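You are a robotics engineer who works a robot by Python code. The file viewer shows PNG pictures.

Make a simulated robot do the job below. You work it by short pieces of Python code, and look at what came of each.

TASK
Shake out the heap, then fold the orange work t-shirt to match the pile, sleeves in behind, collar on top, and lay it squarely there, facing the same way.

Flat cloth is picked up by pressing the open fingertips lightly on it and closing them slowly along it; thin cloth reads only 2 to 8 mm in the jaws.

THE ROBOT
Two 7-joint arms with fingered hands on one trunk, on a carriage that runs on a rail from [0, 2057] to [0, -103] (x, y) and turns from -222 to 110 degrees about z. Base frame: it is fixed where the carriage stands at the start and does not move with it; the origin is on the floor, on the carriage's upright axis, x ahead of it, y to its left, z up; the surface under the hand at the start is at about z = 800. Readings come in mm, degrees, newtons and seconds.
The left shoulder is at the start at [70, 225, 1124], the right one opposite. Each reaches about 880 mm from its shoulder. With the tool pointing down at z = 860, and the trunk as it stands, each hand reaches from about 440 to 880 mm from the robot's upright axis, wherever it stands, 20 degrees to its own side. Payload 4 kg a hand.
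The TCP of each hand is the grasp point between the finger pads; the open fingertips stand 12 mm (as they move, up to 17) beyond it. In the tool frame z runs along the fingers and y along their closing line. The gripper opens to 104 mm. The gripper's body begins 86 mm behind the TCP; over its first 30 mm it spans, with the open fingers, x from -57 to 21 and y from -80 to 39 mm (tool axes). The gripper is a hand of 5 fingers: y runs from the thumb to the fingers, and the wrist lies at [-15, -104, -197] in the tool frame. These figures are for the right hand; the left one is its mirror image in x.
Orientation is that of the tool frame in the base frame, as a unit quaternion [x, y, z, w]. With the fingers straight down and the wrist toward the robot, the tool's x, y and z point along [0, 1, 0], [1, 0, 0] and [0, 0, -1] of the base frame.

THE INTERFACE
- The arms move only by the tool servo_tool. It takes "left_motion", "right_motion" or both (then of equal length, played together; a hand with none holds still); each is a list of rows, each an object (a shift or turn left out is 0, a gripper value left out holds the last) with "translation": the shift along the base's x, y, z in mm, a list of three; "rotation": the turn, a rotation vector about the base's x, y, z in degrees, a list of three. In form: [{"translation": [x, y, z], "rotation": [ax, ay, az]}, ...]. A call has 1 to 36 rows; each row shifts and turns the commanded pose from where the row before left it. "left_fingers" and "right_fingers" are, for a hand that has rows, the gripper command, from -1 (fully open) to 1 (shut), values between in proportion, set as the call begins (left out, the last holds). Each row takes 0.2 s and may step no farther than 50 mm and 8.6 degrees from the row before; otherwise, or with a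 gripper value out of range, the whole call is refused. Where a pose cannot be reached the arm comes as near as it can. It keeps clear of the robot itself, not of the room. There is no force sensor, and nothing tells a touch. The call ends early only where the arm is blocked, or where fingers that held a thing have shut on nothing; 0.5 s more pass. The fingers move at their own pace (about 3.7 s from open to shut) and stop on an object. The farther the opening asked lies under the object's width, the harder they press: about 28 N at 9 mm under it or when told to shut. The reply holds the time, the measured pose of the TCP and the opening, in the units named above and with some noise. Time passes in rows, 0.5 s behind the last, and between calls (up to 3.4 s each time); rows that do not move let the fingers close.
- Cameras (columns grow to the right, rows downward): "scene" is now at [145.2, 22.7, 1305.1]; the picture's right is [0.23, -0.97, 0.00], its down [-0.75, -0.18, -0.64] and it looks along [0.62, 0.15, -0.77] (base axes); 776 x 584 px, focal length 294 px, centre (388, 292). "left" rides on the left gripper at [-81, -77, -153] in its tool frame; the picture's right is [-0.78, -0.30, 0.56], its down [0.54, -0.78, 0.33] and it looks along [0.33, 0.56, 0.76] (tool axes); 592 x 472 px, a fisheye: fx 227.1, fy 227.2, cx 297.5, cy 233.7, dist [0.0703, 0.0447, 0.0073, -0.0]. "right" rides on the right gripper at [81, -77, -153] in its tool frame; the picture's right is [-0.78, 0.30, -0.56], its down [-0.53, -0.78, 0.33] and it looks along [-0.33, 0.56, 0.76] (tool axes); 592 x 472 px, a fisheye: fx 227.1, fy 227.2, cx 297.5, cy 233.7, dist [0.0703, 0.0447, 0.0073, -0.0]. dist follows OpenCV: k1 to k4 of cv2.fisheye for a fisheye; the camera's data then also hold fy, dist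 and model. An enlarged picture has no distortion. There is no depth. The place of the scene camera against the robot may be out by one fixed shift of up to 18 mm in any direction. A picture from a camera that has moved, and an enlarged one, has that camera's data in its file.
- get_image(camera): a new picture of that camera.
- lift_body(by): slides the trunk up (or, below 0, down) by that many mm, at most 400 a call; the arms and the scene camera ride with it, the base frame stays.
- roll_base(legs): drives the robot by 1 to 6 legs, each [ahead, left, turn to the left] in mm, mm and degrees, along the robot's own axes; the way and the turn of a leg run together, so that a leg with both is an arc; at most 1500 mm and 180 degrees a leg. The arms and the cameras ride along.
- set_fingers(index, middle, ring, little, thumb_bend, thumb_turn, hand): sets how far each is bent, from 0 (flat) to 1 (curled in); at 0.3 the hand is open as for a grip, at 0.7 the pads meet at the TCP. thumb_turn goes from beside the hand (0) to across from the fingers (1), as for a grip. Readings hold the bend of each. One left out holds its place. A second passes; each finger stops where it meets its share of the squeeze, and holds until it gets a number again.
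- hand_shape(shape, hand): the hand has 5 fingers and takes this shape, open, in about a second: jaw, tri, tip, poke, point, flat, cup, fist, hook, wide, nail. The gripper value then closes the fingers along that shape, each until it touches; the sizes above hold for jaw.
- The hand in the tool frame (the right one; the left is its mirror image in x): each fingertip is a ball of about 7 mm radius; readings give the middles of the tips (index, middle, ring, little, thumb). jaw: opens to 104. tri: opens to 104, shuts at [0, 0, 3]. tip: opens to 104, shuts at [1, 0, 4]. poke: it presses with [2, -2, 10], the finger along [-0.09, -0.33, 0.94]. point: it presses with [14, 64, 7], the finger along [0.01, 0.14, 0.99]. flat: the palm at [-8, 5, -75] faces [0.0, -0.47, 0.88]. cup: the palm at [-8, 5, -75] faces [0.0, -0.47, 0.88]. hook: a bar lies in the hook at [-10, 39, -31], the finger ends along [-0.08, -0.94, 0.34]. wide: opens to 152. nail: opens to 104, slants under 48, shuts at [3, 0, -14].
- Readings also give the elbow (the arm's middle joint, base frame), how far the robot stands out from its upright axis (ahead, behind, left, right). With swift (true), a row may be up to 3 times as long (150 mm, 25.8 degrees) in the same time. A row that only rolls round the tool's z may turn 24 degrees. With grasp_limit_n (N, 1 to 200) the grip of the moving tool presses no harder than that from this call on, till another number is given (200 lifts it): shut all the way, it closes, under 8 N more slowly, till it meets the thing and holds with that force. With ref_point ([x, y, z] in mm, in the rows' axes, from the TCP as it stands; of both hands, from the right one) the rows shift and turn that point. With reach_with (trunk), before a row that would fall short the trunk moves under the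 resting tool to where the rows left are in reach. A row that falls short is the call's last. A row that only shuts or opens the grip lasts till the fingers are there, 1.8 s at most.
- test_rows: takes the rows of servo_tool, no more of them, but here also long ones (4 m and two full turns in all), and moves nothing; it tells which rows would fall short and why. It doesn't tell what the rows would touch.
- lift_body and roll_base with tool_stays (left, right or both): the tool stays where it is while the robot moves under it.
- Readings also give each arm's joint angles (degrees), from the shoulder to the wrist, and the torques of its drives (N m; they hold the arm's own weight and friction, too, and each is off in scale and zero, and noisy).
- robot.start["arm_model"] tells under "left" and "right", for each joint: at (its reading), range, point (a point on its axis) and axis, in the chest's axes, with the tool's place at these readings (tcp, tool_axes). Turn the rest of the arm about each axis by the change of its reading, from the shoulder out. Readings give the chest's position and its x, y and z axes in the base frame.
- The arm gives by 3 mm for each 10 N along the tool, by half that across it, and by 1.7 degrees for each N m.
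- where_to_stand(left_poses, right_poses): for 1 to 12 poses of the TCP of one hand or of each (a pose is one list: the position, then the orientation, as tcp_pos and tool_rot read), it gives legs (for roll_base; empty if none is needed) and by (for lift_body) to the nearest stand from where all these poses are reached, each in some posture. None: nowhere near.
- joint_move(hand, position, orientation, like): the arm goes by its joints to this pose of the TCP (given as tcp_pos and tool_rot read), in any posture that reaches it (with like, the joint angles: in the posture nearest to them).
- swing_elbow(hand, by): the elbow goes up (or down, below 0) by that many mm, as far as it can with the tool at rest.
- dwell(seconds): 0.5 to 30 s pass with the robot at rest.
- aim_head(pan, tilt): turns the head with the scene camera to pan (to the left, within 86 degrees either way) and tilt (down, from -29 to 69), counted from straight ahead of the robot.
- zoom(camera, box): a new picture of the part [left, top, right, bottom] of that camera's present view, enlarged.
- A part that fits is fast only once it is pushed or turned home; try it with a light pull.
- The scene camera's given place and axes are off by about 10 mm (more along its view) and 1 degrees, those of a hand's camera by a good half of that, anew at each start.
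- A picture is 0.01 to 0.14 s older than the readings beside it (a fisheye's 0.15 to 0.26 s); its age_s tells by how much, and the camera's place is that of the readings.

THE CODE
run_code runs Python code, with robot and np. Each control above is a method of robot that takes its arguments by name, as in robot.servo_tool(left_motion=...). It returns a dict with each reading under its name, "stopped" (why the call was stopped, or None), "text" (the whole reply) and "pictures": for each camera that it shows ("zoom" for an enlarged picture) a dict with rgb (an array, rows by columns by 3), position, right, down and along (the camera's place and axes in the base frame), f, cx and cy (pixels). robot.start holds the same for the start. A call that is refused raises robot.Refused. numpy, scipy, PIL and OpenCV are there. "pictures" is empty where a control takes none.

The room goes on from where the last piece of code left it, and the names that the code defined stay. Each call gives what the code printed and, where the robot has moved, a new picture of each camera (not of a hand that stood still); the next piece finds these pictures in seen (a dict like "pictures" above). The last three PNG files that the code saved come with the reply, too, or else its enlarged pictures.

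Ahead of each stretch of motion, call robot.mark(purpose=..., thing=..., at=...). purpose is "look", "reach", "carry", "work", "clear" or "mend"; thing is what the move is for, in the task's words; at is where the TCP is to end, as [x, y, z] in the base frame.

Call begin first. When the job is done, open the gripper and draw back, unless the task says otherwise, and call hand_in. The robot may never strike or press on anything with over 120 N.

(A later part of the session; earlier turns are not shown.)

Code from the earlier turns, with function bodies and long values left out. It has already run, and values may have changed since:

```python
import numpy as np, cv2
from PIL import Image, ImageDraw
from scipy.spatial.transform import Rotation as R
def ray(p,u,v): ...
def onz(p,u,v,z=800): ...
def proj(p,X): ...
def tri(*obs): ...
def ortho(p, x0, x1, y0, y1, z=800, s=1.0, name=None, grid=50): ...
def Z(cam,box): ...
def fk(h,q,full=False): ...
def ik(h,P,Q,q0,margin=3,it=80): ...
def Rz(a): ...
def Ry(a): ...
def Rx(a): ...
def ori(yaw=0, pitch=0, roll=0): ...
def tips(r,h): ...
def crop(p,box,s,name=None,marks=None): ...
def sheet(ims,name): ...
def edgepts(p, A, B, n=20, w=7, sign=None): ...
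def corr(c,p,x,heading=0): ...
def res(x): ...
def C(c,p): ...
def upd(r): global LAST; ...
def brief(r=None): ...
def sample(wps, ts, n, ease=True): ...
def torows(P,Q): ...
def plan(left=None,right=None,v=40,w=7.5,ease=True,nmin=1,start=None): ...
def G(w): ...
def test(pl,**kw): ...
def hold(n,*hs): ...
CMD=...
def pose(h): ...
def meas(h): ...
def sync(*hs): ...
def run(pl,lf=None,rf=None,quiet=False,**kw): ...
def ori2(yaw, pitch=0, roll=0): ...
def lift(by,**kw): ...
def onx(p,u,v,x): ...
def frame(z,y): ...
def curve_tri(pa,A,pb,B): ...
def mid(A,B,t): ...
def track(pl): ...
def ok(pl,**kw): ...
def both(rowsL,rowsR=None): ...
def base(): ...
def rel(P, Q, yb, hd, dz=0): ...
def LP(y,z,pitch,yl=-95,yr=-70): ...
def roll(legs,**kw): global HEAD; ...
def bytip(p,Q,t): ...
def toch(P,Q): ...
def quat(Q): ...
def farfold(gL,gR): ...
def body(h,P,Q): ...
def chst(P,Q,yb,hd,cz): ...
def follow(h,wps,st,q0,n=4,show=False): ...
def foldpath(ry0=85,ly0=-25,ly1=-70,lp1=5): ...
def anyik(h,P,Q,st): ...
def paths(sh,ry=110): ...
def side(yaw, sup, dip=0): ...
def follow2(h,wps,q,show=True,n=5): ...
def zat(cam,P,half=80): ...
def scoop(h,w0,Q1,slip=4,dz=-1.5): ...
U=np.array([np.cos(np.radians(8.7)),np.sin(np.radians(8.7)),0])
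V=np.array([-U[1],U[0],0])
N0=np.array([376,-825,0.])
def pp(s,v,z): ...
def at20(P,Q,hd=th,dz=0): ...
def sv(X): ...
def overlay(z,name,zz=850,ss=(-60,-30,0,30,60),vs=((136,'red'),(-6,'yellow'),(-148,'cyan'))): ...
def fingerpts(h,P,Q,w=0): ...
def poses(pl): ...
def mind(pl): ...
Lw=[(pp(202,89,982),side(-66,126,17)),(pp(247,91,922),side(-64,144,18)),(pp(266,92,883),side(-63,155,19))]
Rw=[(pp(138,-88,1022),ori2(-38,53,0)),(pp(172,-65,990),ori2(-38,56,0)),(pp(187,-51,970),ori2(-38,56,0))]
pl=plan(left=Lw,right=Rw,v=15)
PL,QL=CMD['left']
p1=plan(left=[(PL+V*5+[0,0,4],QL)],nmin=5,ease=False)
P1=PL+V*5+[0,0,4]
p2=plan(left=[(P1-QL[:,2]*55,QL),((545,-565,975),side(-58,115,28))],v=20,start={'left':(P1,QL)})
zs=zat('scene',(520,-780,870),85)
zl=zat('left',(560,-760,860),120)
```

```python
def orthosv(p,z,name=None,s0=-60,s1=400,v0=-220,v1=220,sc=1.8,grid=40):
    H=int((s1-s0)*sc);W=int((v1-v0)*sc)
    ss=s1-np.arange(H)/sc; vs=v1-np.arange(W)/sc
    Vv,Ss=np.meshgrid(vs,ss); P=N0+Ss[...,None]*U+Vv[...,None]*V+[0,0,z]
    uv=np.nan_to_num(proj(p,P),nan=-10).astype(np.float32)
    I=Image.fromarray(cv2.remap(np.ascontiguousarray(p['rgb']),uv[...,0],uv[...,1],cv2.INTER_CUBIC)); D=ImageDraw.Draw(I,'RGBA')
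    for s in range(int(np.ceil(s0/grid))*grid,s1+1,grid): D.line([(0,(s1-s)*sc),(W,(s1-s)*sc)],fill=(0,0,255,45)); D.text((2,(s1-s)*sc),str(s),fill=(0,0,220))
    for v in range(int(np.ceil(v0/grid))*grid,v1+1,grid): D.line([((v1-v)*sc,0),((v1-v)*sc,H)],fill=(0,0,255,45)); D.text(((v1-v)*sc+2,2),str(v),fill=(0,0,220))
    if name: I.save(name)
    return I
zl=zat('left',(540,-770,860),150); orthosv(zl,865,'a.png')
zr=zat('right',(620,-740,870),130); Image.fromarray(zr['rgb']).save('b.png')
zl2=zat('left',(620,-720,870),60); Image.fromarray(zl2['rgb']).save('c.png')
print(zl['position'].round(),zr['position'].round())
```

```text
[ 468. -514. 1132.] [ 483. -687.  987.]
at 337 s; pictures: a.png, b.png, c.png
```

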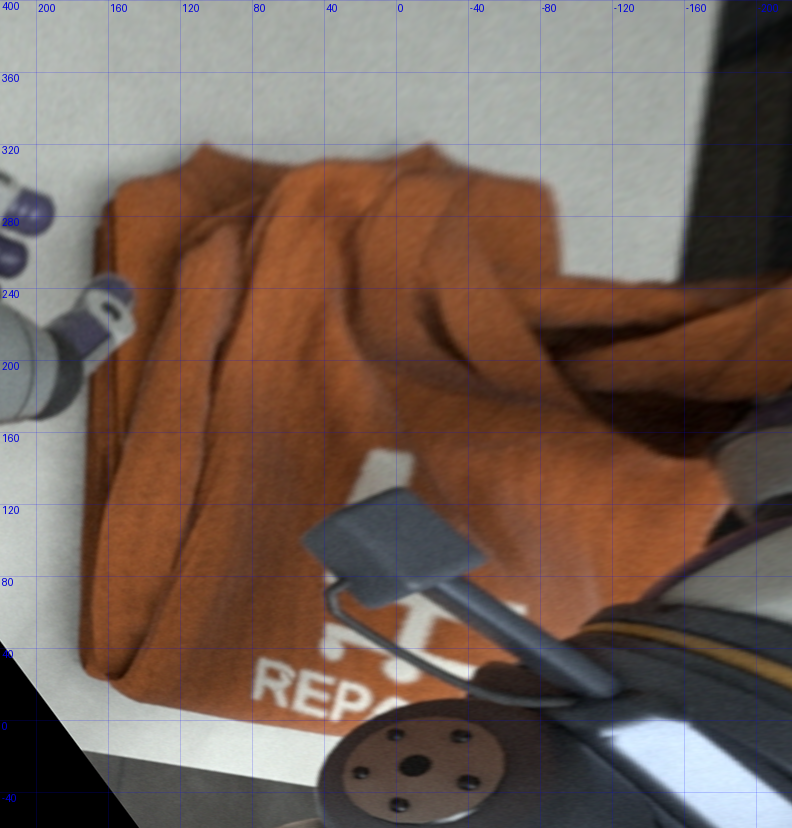

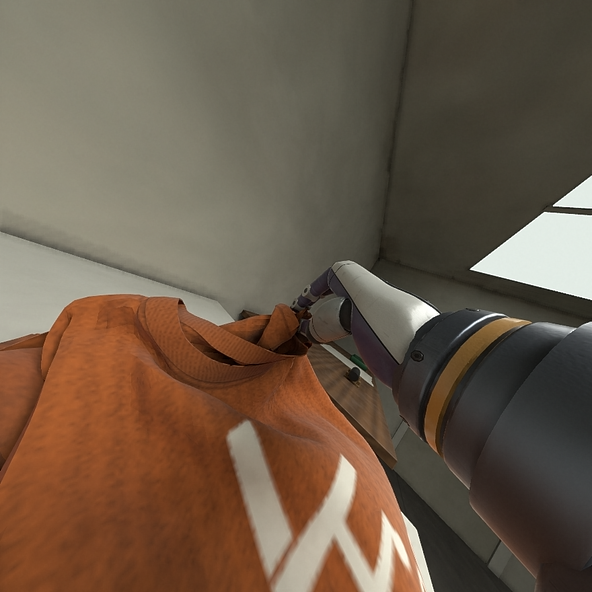

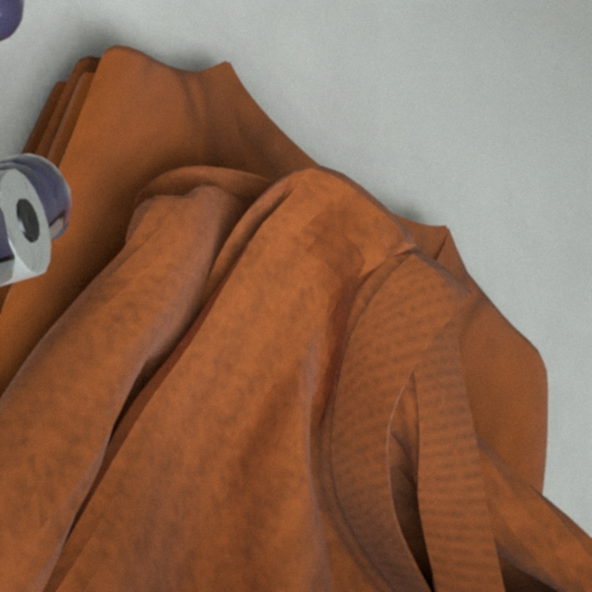

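```python
for hd in(0,8,15):
    st=(-103,hd,1022)
    print(hd,[ (ik('right',*chst(P,Q,*st),[46,73,-35,43,30,-30,45])[0].round().tolist(),round(ik('right',*chst(P,Q,*st),[46,73,-35,43,30,-30,45])[1],1)) for P,Q in((pp(262,-94,872),ori2(-28,12,-18)),(pp(300,-110,880),ori2(-30,30,-12)))])
robot.mark(purpose='carry',thing='right shoulder of the orange t-shirt onto the pile',at=pp(262,-94,872).tolist())
r=roll([[0,0,52]],tool_stays='right')
r=upd(robot.aim_head(pan=-52,tilt=30))
zs=zat('scene',(540,-800,880),85); overlay(zs,'a.png',zz=845,ss=(-30,0,30,280,320))
```

```text
0 [([78.0, 53.0, -43.0, 29.0, 38.0, -50.0, -3.0], np.float64(0.1)), ([71.0, 55.0, -41.0, 32.0, 37.0, -31.0, 9.0], np.float64(0.1))]
8 [([68.0, 69.0, -40.0, 39.0, 44.0, -52.0, 0.0], np.float64(0.4)), ([60.0, 70.0, -39.0, 41.0, 42.0, -31.0, 15.0], np.float64(0.1))]
15 [([54.0, 81.0, -37.0, 43.0, 53.0, -50.0, 3.0], np.float64(0.2)), ([44.0, 83.0, -37.0, 45.0, 51.0, -27.0, 22.0], np.float64(0.1))]
t 345.1 stopped None base [-1.1, -98.9, 6.5] chest z 1022.2
  left [699.6, 51.3, 974.1] z [0.88, -0.08, -0.47] y [-0.12, 0.92, -0.37] w 25.5 q [69.3, 3.2, -46.2, 83.2, -1.4, -112.6, 152.0] elb [365.0, 172.0, 915.0]
  right [577.1, -841.2, 968.8] z [0.66, -0.5, -0.56] y [0.45, -0.34, 0.83] w 0.0 q [0.3, 53.9, 42.9, 88.5, 18.4, -32.3, 21.5] elb [142.0, -596.0, 833.0]
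at 347 s; pictures: scene, right, left, a.png
```

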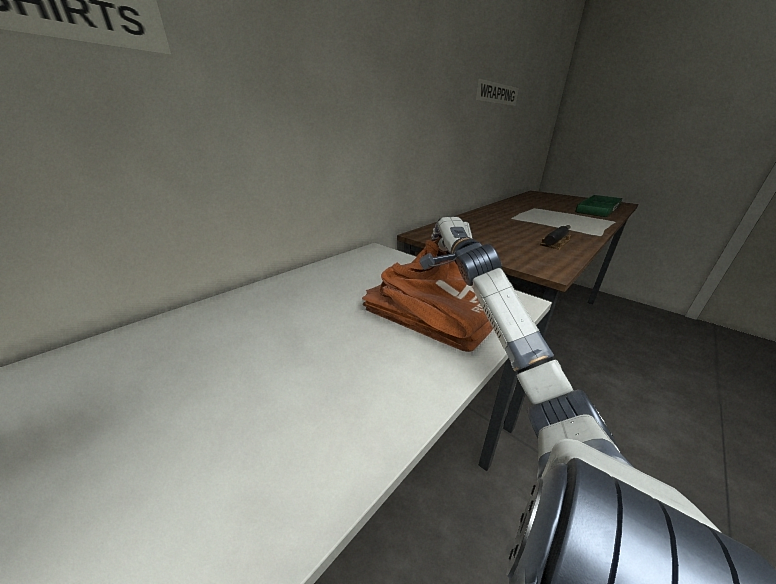

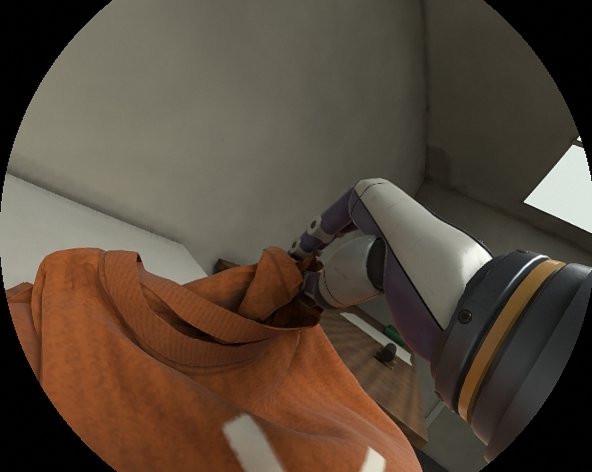

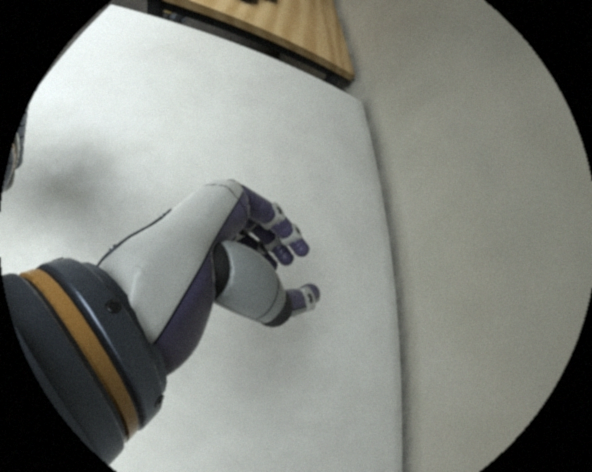

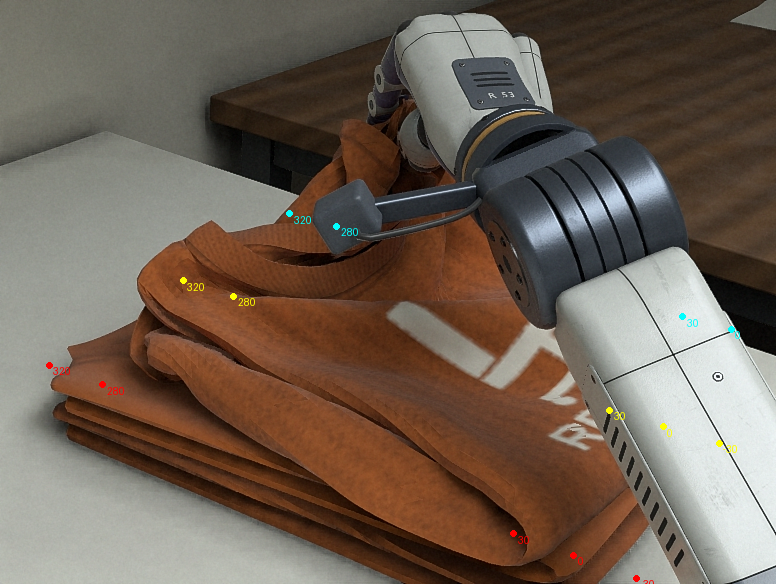

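```python
robot.mark(purpose='carry',thing='right shoulder of the orange t-shirt onto the pile',at=pp(262,-88,895).tolist())
Rw=[(pp(235,-70,945),ori2(-33,34,-8)),(pp(262,-88,895),ori2(-28,14,-16))]
ok(plan(right=Rw+[(pp(266,-92,872),ori2(-28,12,-18)),(pp(300,-110,880),ori2(-30,25,-12))]))
pl=plan(right=Rw,v=13,w=5)
if ok(pl): r=run(pl)
zs=zat('scene',(560,-800,880),75); overlay(zs,'a.png',zz=840,ss=(0,280,320))
zr=zat('right',(600,-830,860),170); overlay(zr,'b.png',zz=840,ss=(0,280,320)); orthosv(zr,840,'c.png')
```

```text
10 rows OK
10 rows OK
t 350.1 stopped None base [-1.1, -98.9, 6.5] chest z 1022.2
  left [699.6, 51.3, 974.1] z [0.88, -0.08, -0.47] y [-0.12, 0.92, -0.37] w 25.5 q [69.3, 3.1, -46.2, 83.2, -1.4, -112.6, 152.0] elb [365.0, 171.0, 915.0]
  right [648.2, -870.7, 895.0] z [0.08, -0.35, -0.93] y [0.86, -0.46, 0.24] w 0.0 q [62.6, 62.4, -16.0, 41.9, 30.4, -57.7, -5.0] elb [281.0, -596.0, 964.0]
  meas-cmd {'left': [0.0, 0.0, 0.0], 'right': [-0.1, 1.7, -0.0]}
at 350 s; pictures: scene, right, a.png, b.png, c.png
```

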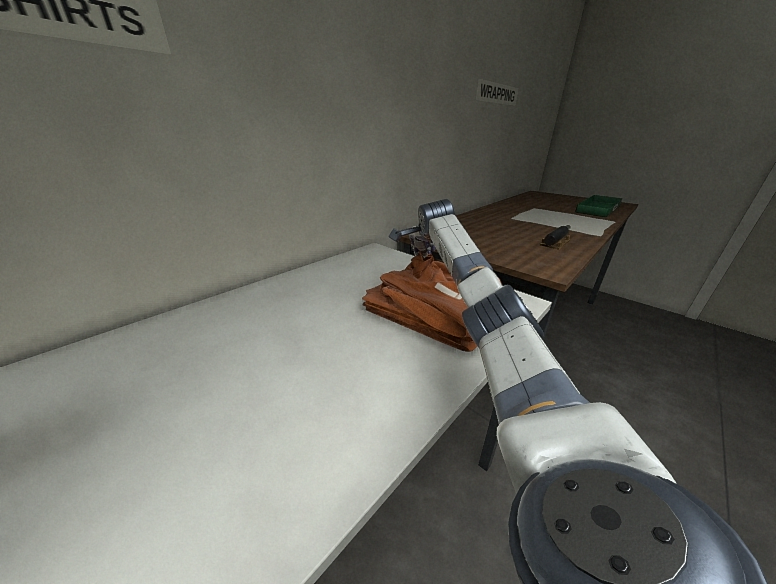

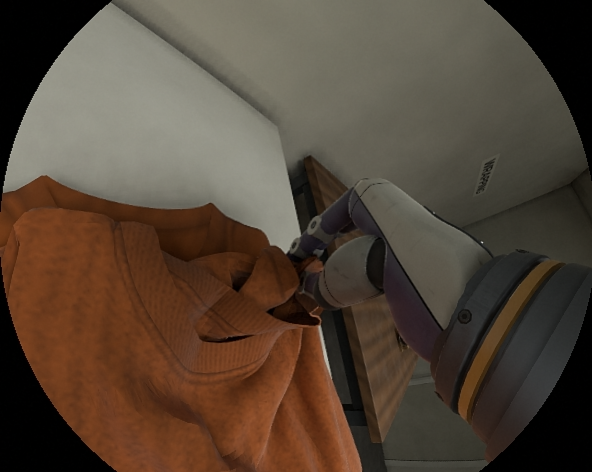

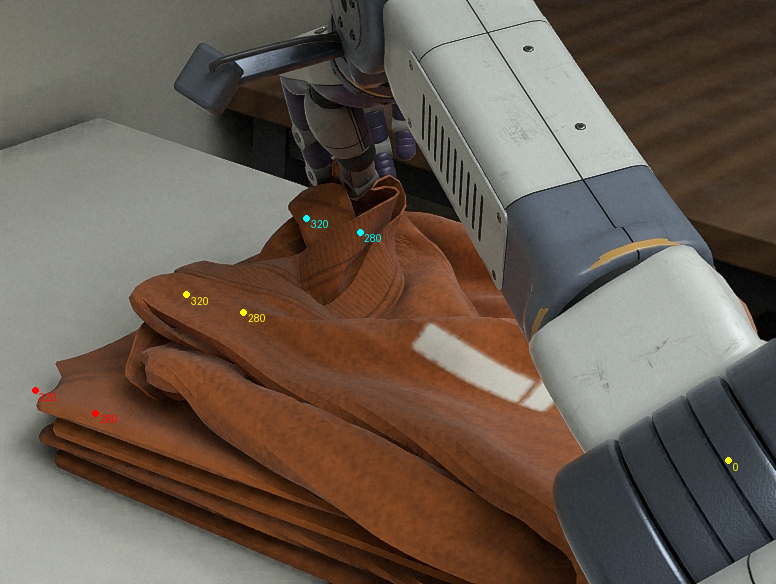

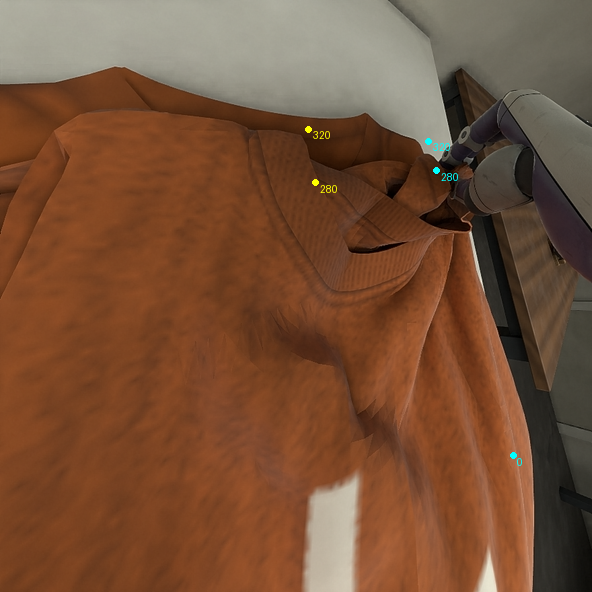

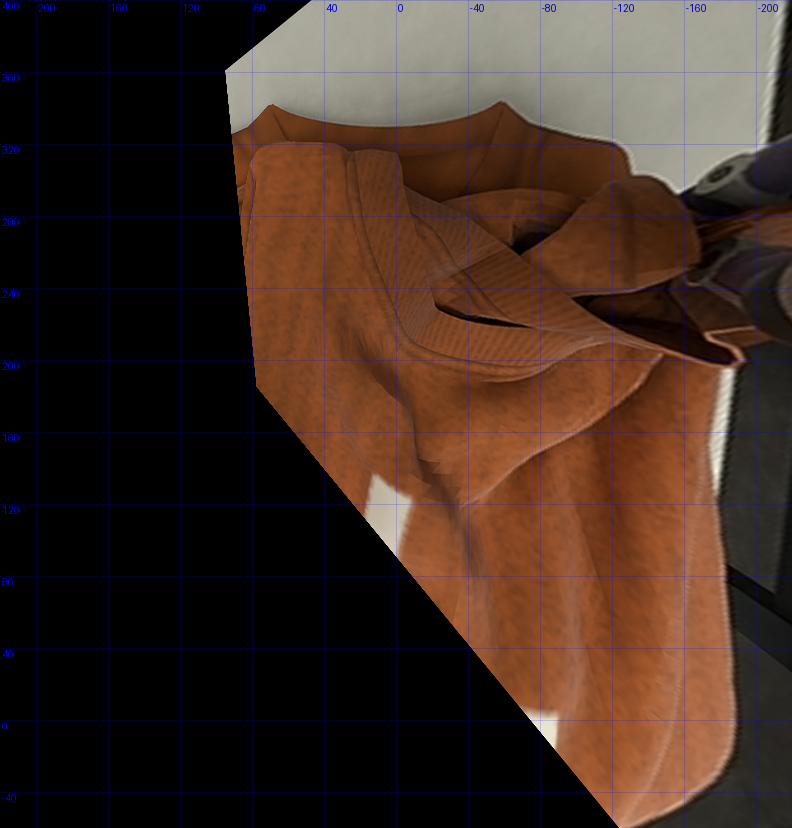

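```python
print(sv(zr['position']))
for yaw,p_,ro in((-22,2,-22),(-25,6,-20),(-28,10,-18)):
    pl=plan(right=[(pp(281,-99,880),ori2(yaw,p_,ro))],v=7,w=4)
    pl2=plan(right=[(pp(281,-99,880),ori2(yaw,p_,ro)),(pp(293,-107,881),ori2(yaw,p_+4,ro))],v=7,w=4)
    if ok(pl2): break
robot.mark(purpose='carry',thing='right shoulder of the orange t-shirt onto the pile',at=pp(281,-99,880).tolist())
print(yaw,p_,ro)
r=run(pl)
zs=zat('scene',(600,-820,880),60); overlay(zs,'a.png',zz=840,ss=(0,280,320))
zr=zat('right',(620,-840,860),150); overlay(zr,'b.png',zz=840,ss=(0,280,320)); orthosv(zr,865,'c.png'); print(sv(zr['position']))
```

```text
(247, 68, 994)
6 rows right hand would fall short: row 3, 4 (row 3: the arm is stretched; short by 3.0 mm and 2.0 degrees; no clear posture reaches the last pose from here; with reach_with the robot looks for a place from which the rows are in reach)
6 rows right hand would fall short: row 4 (row 4: the arm is stretched; short by 7.0 mm and 1.0 degrees; no clear posture reaches the last pose from here; it does with the tool turned by [-28.0, -9.0, 3.0] degrees about the base axes; with reach_with the robot looks 
6 rows OK
-28 10 -18
t 351.5 stopped None base [-1.1, -98.9, 6.5] chest z 1022.2
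  left [699.4, 51.2, 974.3] z [0.88, -0.08, -0.47] y [-0.12, 0.92, -0.37] w 25.5 q [69.3, 3.1, -46.2, 83.2, -1.4, -112.6, 152.0] elb [365.0, 171.0, 915.0]
  right [668.7, -878.0, 880.5] z [-0.0, -0.35, -0.94] y [0.87, -0.46, 0.17] w 0.0 q [84.4, 53.3, -23.0, 13.7, 21.6, -49.3, -15.5] elb [334.0, -559.0, 1020.1]
  meas-cmd {'left': [-0.2, -0.1, 0.2], 'right': [-0.0, 2.3, 0.5]}
(274, 56, 982)
at 352 s; pictures: scene, right, a.png, b.png, c.png
```

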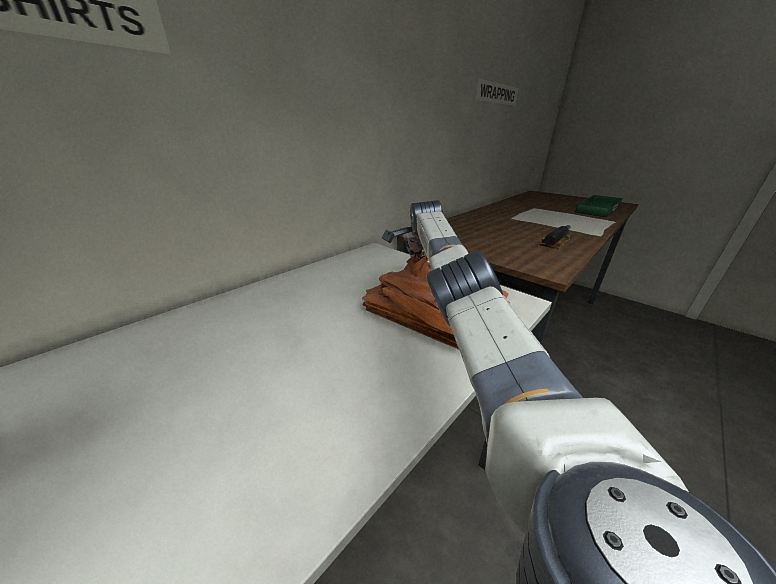

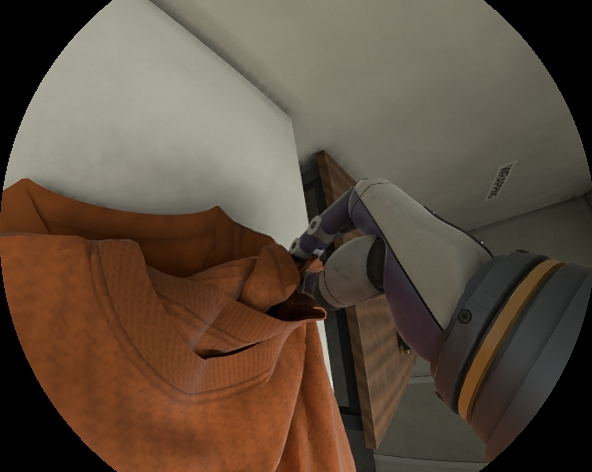

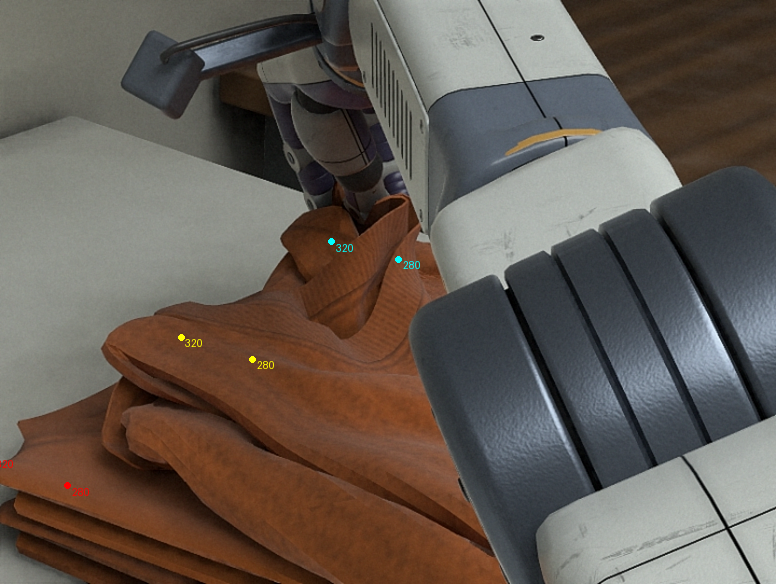

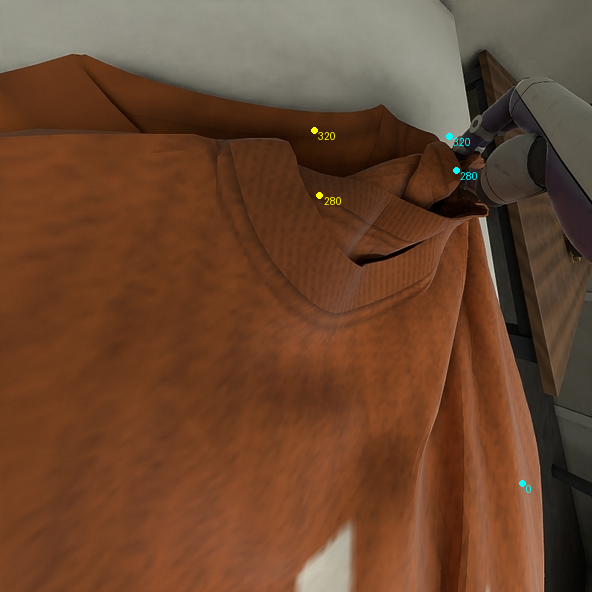

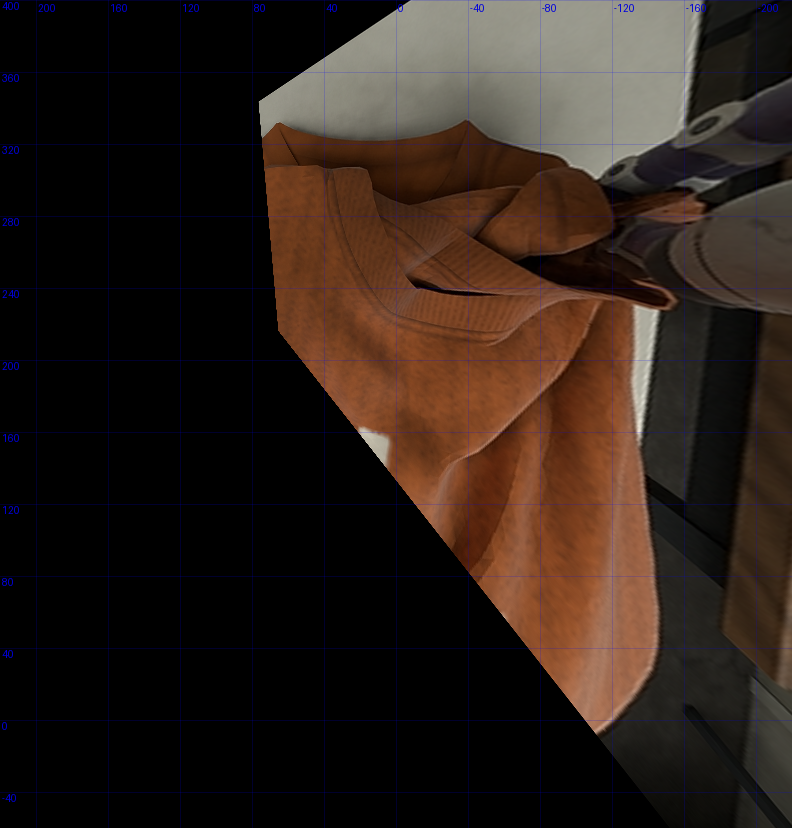

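```python
PR,QR=CMD['right']; d=QR[:,1]*[1,1,0]; d/=np.linalg.norm(d)
Q1=ori2(-28,22,-15); P1=PR+d*17+[0,0,2]
p1=plan(right=[(P1,Q1)],nmin=7,ease=False)
p2=plan(right=[(P1+d*16+[0,0,12],ori2(-29,31,-12)),(P1+d*10+[0,0,55],ori2(-32,32,-8)),(pp(255,-30,990),ori2(-40,20,-4))],v=18,start={'right':(P1,Q1)})
robot.mark(purpose='clear',thing='right shoulder of the orange t-shirt',at=pp(255,-30,990).tolist())
if ok({'right_motion':p1['right_motion']+p2['right_motion']}):
    r=run(p1,rf=G(34),quiet=True); print(r['t'],r['right_grip_width'])
    r=run(p2)
zs=zat('scene',(560,-800,880),70); overlay(zs,'a.png',zz=840,ss=(0,280,320))
zr=zat('right',(560,-800,860),170); Image.fromarray(zr['rgb']).save('b.png'); 
pr=C('right',robot.get_image(camera='right')['pictures']['right']); orthosv(pr,870,'c.png'); print(sv(zr['position']))
```

```text
17 rows OK
353.4 35.1
t 356.0 stopped None base [-1.1, -98.9, 6.5] chest z 1022.4
  left [699.6, 51.3, 974.1] z [0.88, -0.08, -0.47] y [-0.12, 0.92, -0.37] w 25.5 q [69.3, 3.2, -46.2, 83.2, -1.4, -112.6, 152.0] elb [365.0, 171.9, 915.0]
  right [632.5, -814.1, 990.0] z [0.22, -0.27, -0.94] y [0.72, -0.61, 0.35] w 35.1 q [56.8, 67.4, -10.2, 64.9, 28.9, -72.2, 18.3] elb [252.0, -613.0, 965.0]
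  meas-cmd {'left': [0.0, 0.0, 0.0], 'right': [-0.1, 2.0, -0.0]}
(240, 120, 1097)
at 356 s; pictures: scene, right, a.png, b.png, c.png
```

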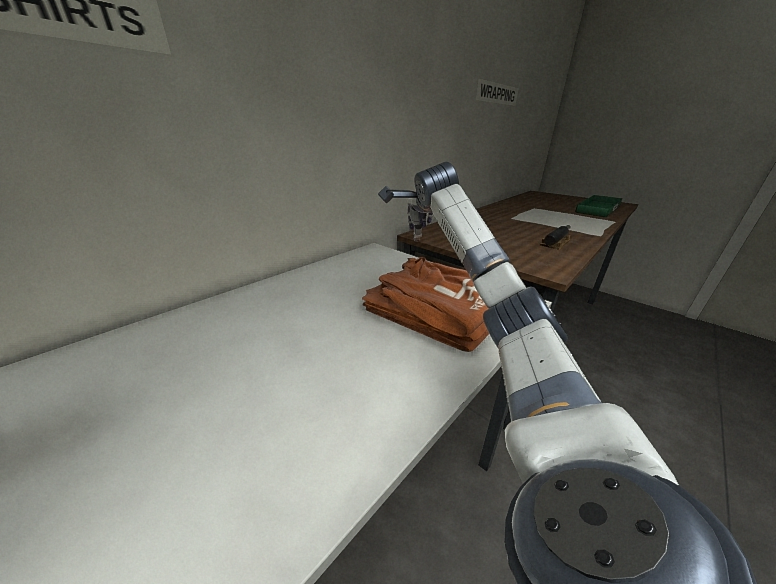

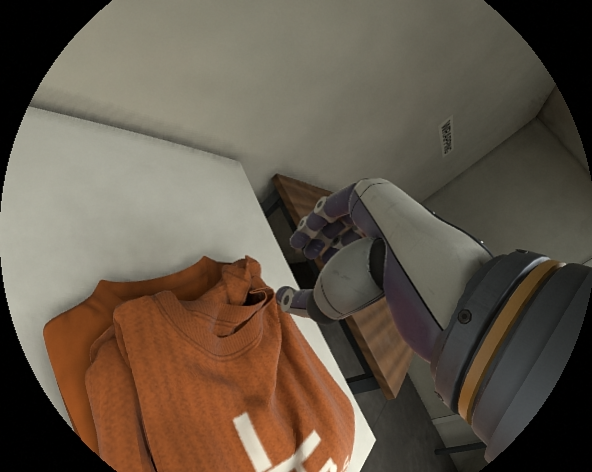

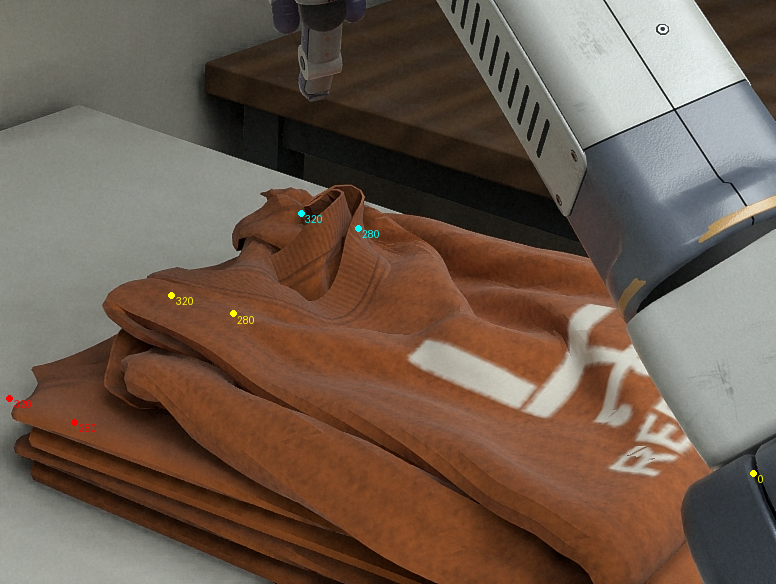

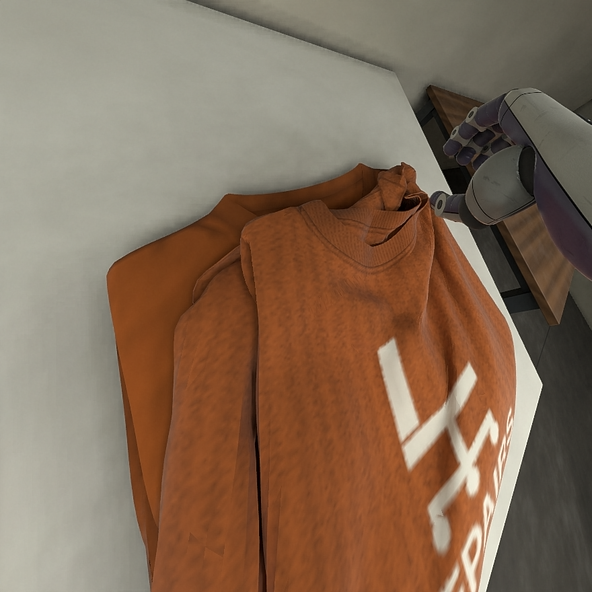

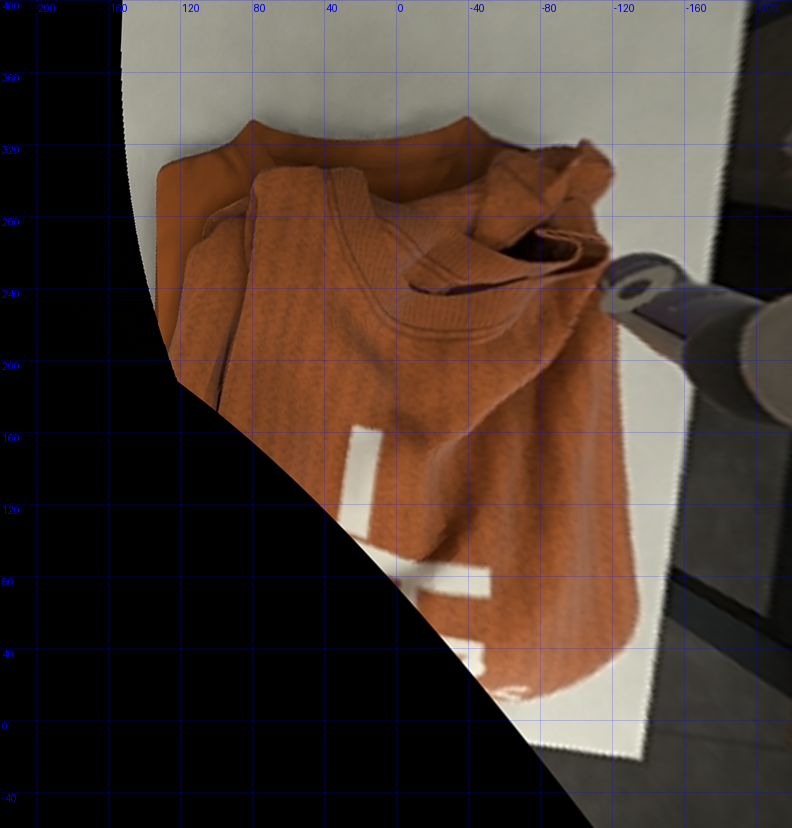

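```python
zr=zat('right',pp(275,-75,880),45); Image.fromarray(zr['rgb']).save('a.png')
zs=zat('scene',pp(275,-60,880),30); Image.fromarray(zs['rgb']).save('b.png')
zr3=zat('right',pp(280,70,875),55); Image.fromarray(zr3['rgb']).save('c.png')
```

```text
at 356 s; pictures: a.png, b.png, c.png
```

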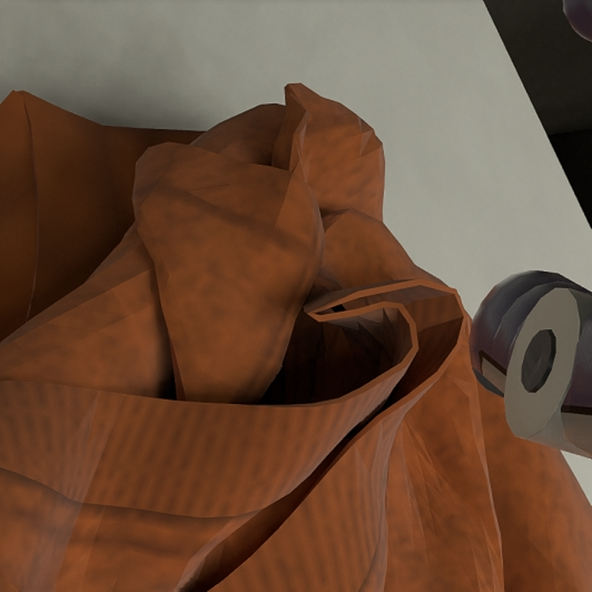

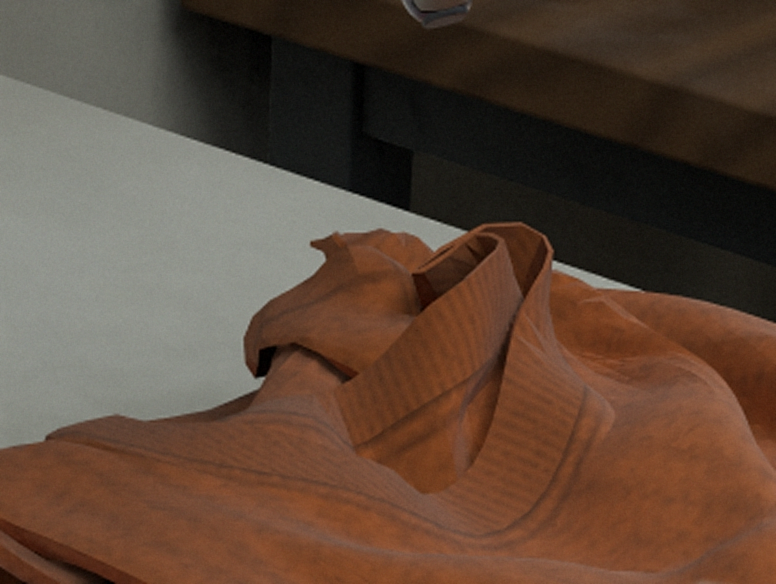

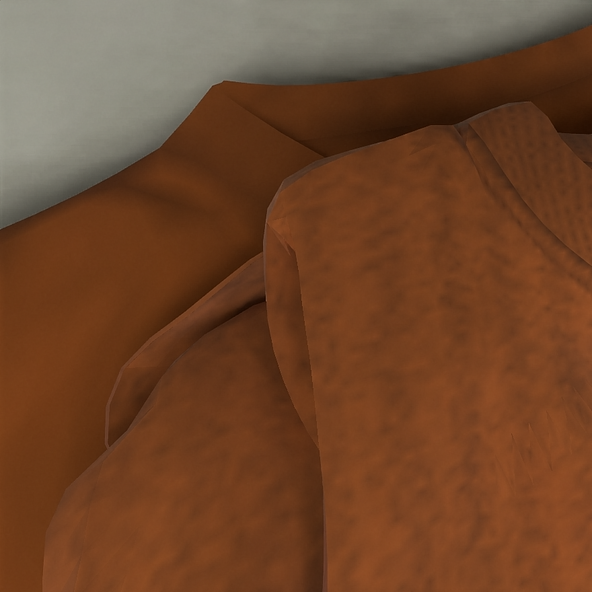

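```python
for k,a,b in(('collar tip',(310,315),(417,272)),('collar top',(462,295),(543,234)),('wad top',(295,85),(327,237)),('wad left',(138,160),(248,335))):
    X,e=tri((zr,*a),(zs,*b)); print(k,sv(X),e)
zs3=zat('scene',pp(270,90,870),35); Image.fromarray(zs3['rgb']).save('a.png')
zr4=zat('right',pp(180,100,860),130); Image.fromarray(zr4['rgb']).save('b.png')
zs4=zat('scene',pp(150,40,860),75); Image.fromarray(zs4['rgb']).save('c.png')
```

```text
collar tip (269, -63, 887) [0.8, 0.8]
collar top (259, -105, 884) [0.1, 0.1]
wad top (322, -109, 867) [0.4, 0.4]
wad left (319, -69, 855) [0.2, 0.2]
at 356 s; pictures: a.png, b.png, c.png
```

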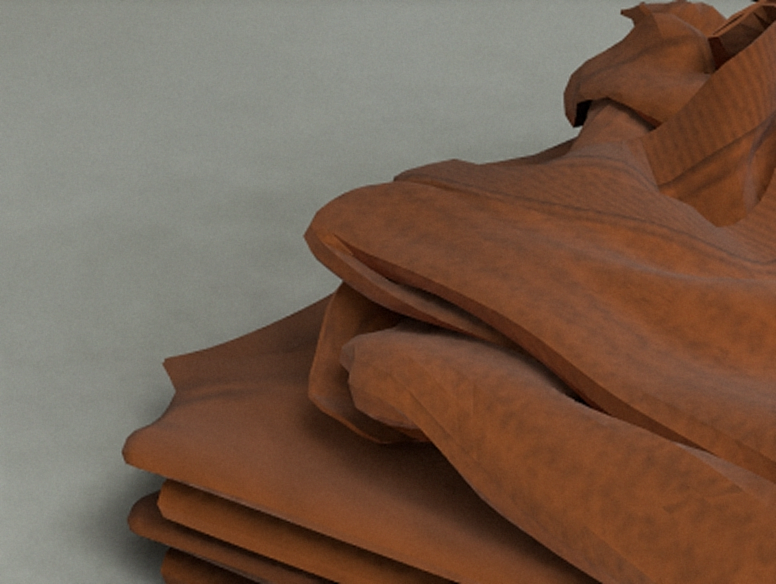

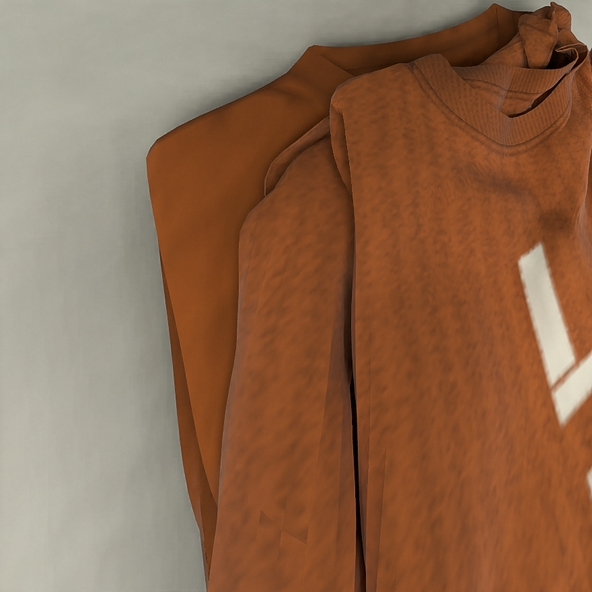

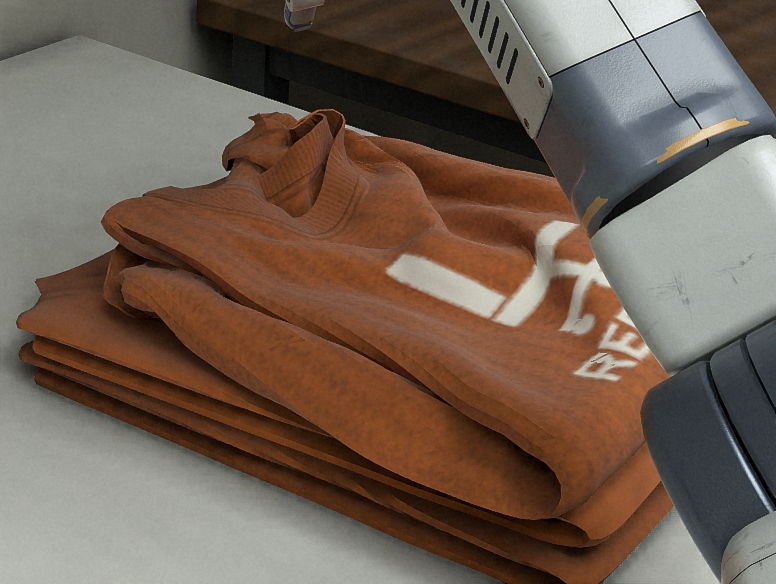

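```python
for k,a,b in(('shoulder corner',(zr3,268,210),(zs3,305,236)),('crease start',(zr3,290,246),(zs3,335,238)),('collar seam',(zr3,455,126),(zs3,395,180)),('collar tip L',(zr3,530,102),(zs3,460,160)),('hem corner',(zr3,107,440),(zs3,312,400)),
              ('pile collar tip',(zr3,222,82),(zs3,165,359)),('pile FL',(zr4,149,152),(zs3,123,455)),('print tip',(zr4,541,243),(zs4,402,254)),('print tip l',(zr4,519,262),(zs4,386,272))):
    X,e=tri(a,b); print(k,sv(X),e)
for k,uv,z in(('fold NL',(556,520),845),('pile NL',(597,543),830),('near edge',(650,440),850),('pile near edge',(650,495),830)):
    print(k,sv(onz(zs4,*uv,z)))
```

```text
shoulder corner (301, 81, 874) [2.5, 2.5]
crease start (291, 80, 875) [3.2, 3.2]
collar seam (304, 40, 873) [0.2, 0.2]
collar tip L (302, 18, 871) [2.7, 2.7]
hem corner (275, 109, 848) [5.1, 5.1]
pile collar tip (357, 71, 817) [1.4, 1.4]
pile FL (316, 136, 831) [2.5, 2.5]
print tip (160, 7, 867) [1.6, 1.6]
print tip l (161, 22, 862) [1.8, 1.8]
fold NL (17, 151, 845)
pile NL (2, 137, 830)
near edge (2, 78, 850)
pile near edge (-5, 90, 830)
at 356 s; pictures: none, as the robot has not moved
```

```python
Qt=ori2(-79,45,0)
Rw=[(pp(284,70,950),ori2(-68,38)),(pp(291,92,895),Qt),(pp(291,86,869),Qt),(pp(291,63,868),Qt)]
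robot.mark(purpose='mend',thing='left shoulder of the orange t-shirt',at=Rw[-1][0].tolist())
print(fingerpts('right',*Rw[-1],38))
ok(plan(right=Rw+[(pp(298,112,882),Qt),(pp(298,160,915),Qt)]))
pl=plan(right=Rw,v=17,w=7)
if ok(pl):
    r=run(pl,rf=G(38)); print([sv(t) for t in tips(r,'right')])
zr=zat('right',pp(290,70,868),70); Image.fromarray(zr['rgb']).save('a.png')
zs3=zat('scene',pp(270,90,870),40); Image.fromarray(zs3['rgb']).save('b.png')
```

```text
{'index': (298, 42, 884), 'ring': (265, 43, 887), 'little': (250, 49, 897), 'kn_little': (241, 63, 951), 'kn_index': (301, 58, 951), 'back': (240, 97, 959), 'thumb': (290, 80, 847), 'thumbbase': (287, 158, 879), 'cam': (365, 229, 922), 'wrist': (267, 275, 934)}
11 rows OK
14 rows OK
t 359.3 stopped None base [-1.1, -98.9, 6.5] chest z 1021.6
  left [699.6, 51.4, 974.1] z [0.88, -0.08, -0.47] y [-0.12, 0.92, -0.37] w 25.5 q [69.4, 3.1, -46.2, 83.2, -1.4, -112.7, 152.0] elb [365.0, 171.0, 915.0]
  right [654.3, -716.8, 868.6] z [0.13, -0.69, -0.71] y [0.14, -0.7, 0.7] w 37.7 q [42.7, 50.4, -25.6, 75.4, -26.1, -91.6, 76.3] elb [288.0, -553.0, 870.0]
  meas-cmd {'left': [0.0, 0.1, 0.0], 'right': [0.2, 1.9, 0.6]}
[(298, 44, 884), (282, 43, 885), (264, 45, 887), (251, 52, 897), (290, 82, 847)]
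at 359 s; pictures: scene, right, a.png, b.png
```

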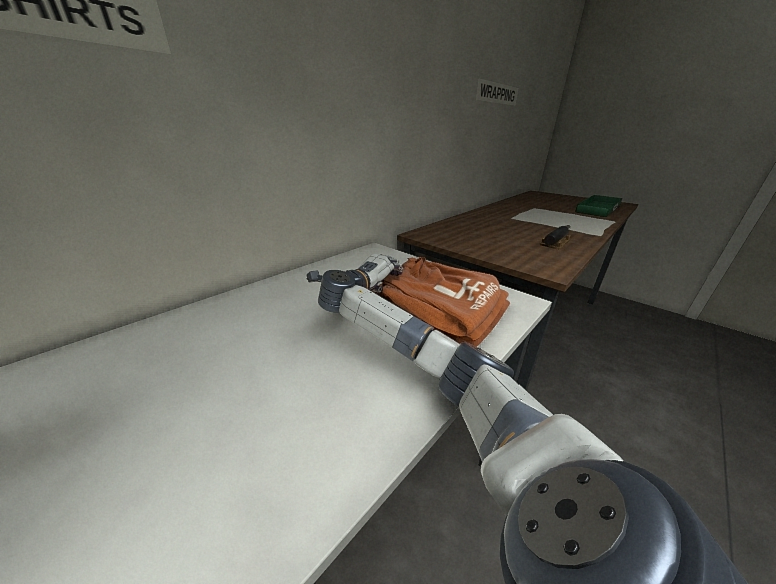

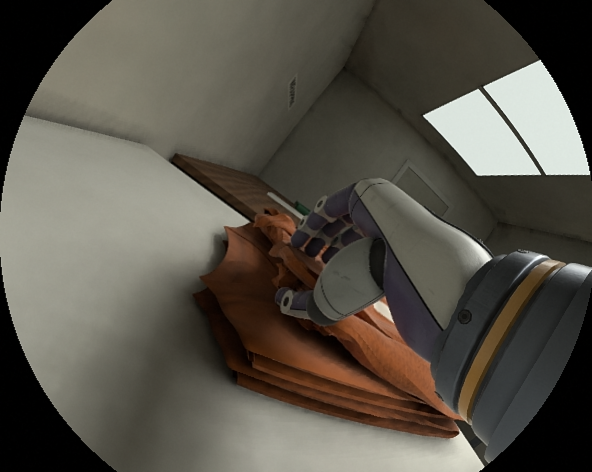

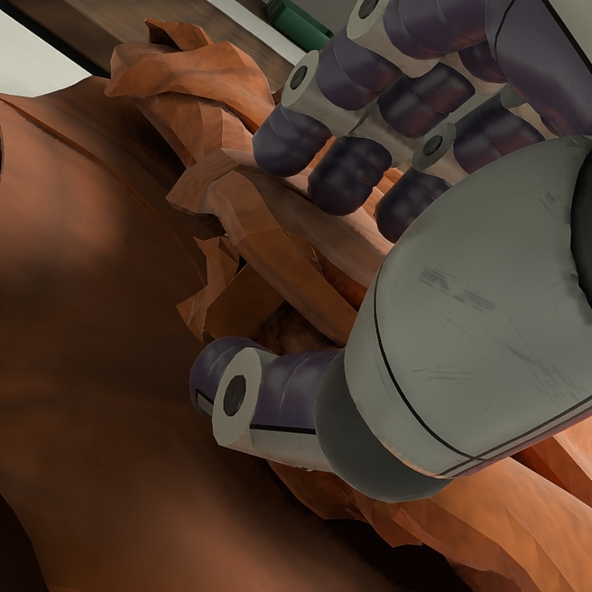

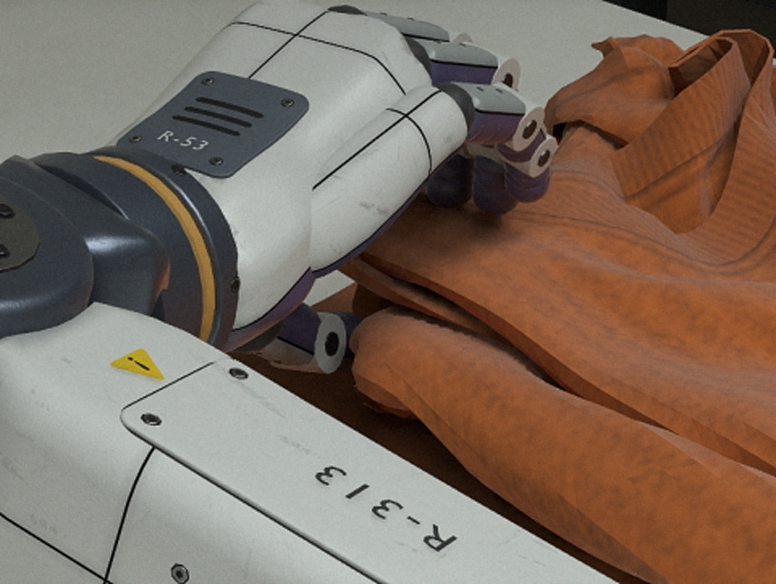

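```python
robot.mark(purpose='mend',thing='left shoulder of the orange t-shirt',at=pp(298,110,882).tolist())
r=upd(robot.swing_elbow(hand='right',by=80)); brief()
pl=plan(right=[(pp(291,63,872),Qt)],nmin=7,ease=False)
r=run(pl,rf=1,quiet=True); print(r['t'],r['right_grip_width'],r['stopped'])
pl=plan(right=[(pp(294,82,886),Qt),(pp(298,110,880),Qt)],v=8)
if ok(pl): r=run(pl)
zr=zat('right',pp(290,60,868),80); Image.fromarray(zr['rgb']).save('a.png')
zs4=zat('scene',pp(180,30,860),70); overlay(zs4,'b.png',zz=860,ss=(0,280,320),vs=((136,'red'),(4,'yellow'),(-128,'cyan')))
```

```text
t 360.8 stopped None base [-1.1, -98.9, 6.5] chest z 1022.6
  left [699.5, 51.3, 974.2] z [0.88, -0.08, -0.47] y [-0.12, 0.92, -0.37] w 25.5 q [69.3, 3.1, -46.2, 83.2, -1.4, -112.6, 152.0] elb [365.0, 171.0, 915.0]
  right [654.1, -716.6, 868.6] z [0.13, -0.69, -0.71] y [0.14, -0.7, 0.71] w 37.7 q [61.9, 61.6, -62.9, 75.4, -4.7, -96.0, 92.3] elb [287.0, -587.0, 947.0]
364.1 0.0 None
7 rows OK
t 366.0 stopped None base [-1.1, -98.9, 6.5] chest z 1022.6
  left [699.6, 51.2, 974.2] z [0.88, -0.08, -0.47] y [-0.12, 0.92, -0.37] w 25.5 q [69.3, 3.2, -46.2, 83.2, -1.4, -112.6, 152.0] elb [365.0, 172.0, 915.0]
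  right [654.0, -669.3, 880.4] z [0.13, -0.69, -0.71] y [0.14, -0.7, 0.71] w 0.0 q [62.5, 59.0, -62.1, 80.6, -6.2, -103.3, 90.3] elb [299.0, -577.0, 943.0]
  meas-cmd {'left': [0.0, -0.1, 0.1], 'right': [0.1, 1.9, 0.4]}
at 366 s; pictures: scene, right, a.png, b.png
```

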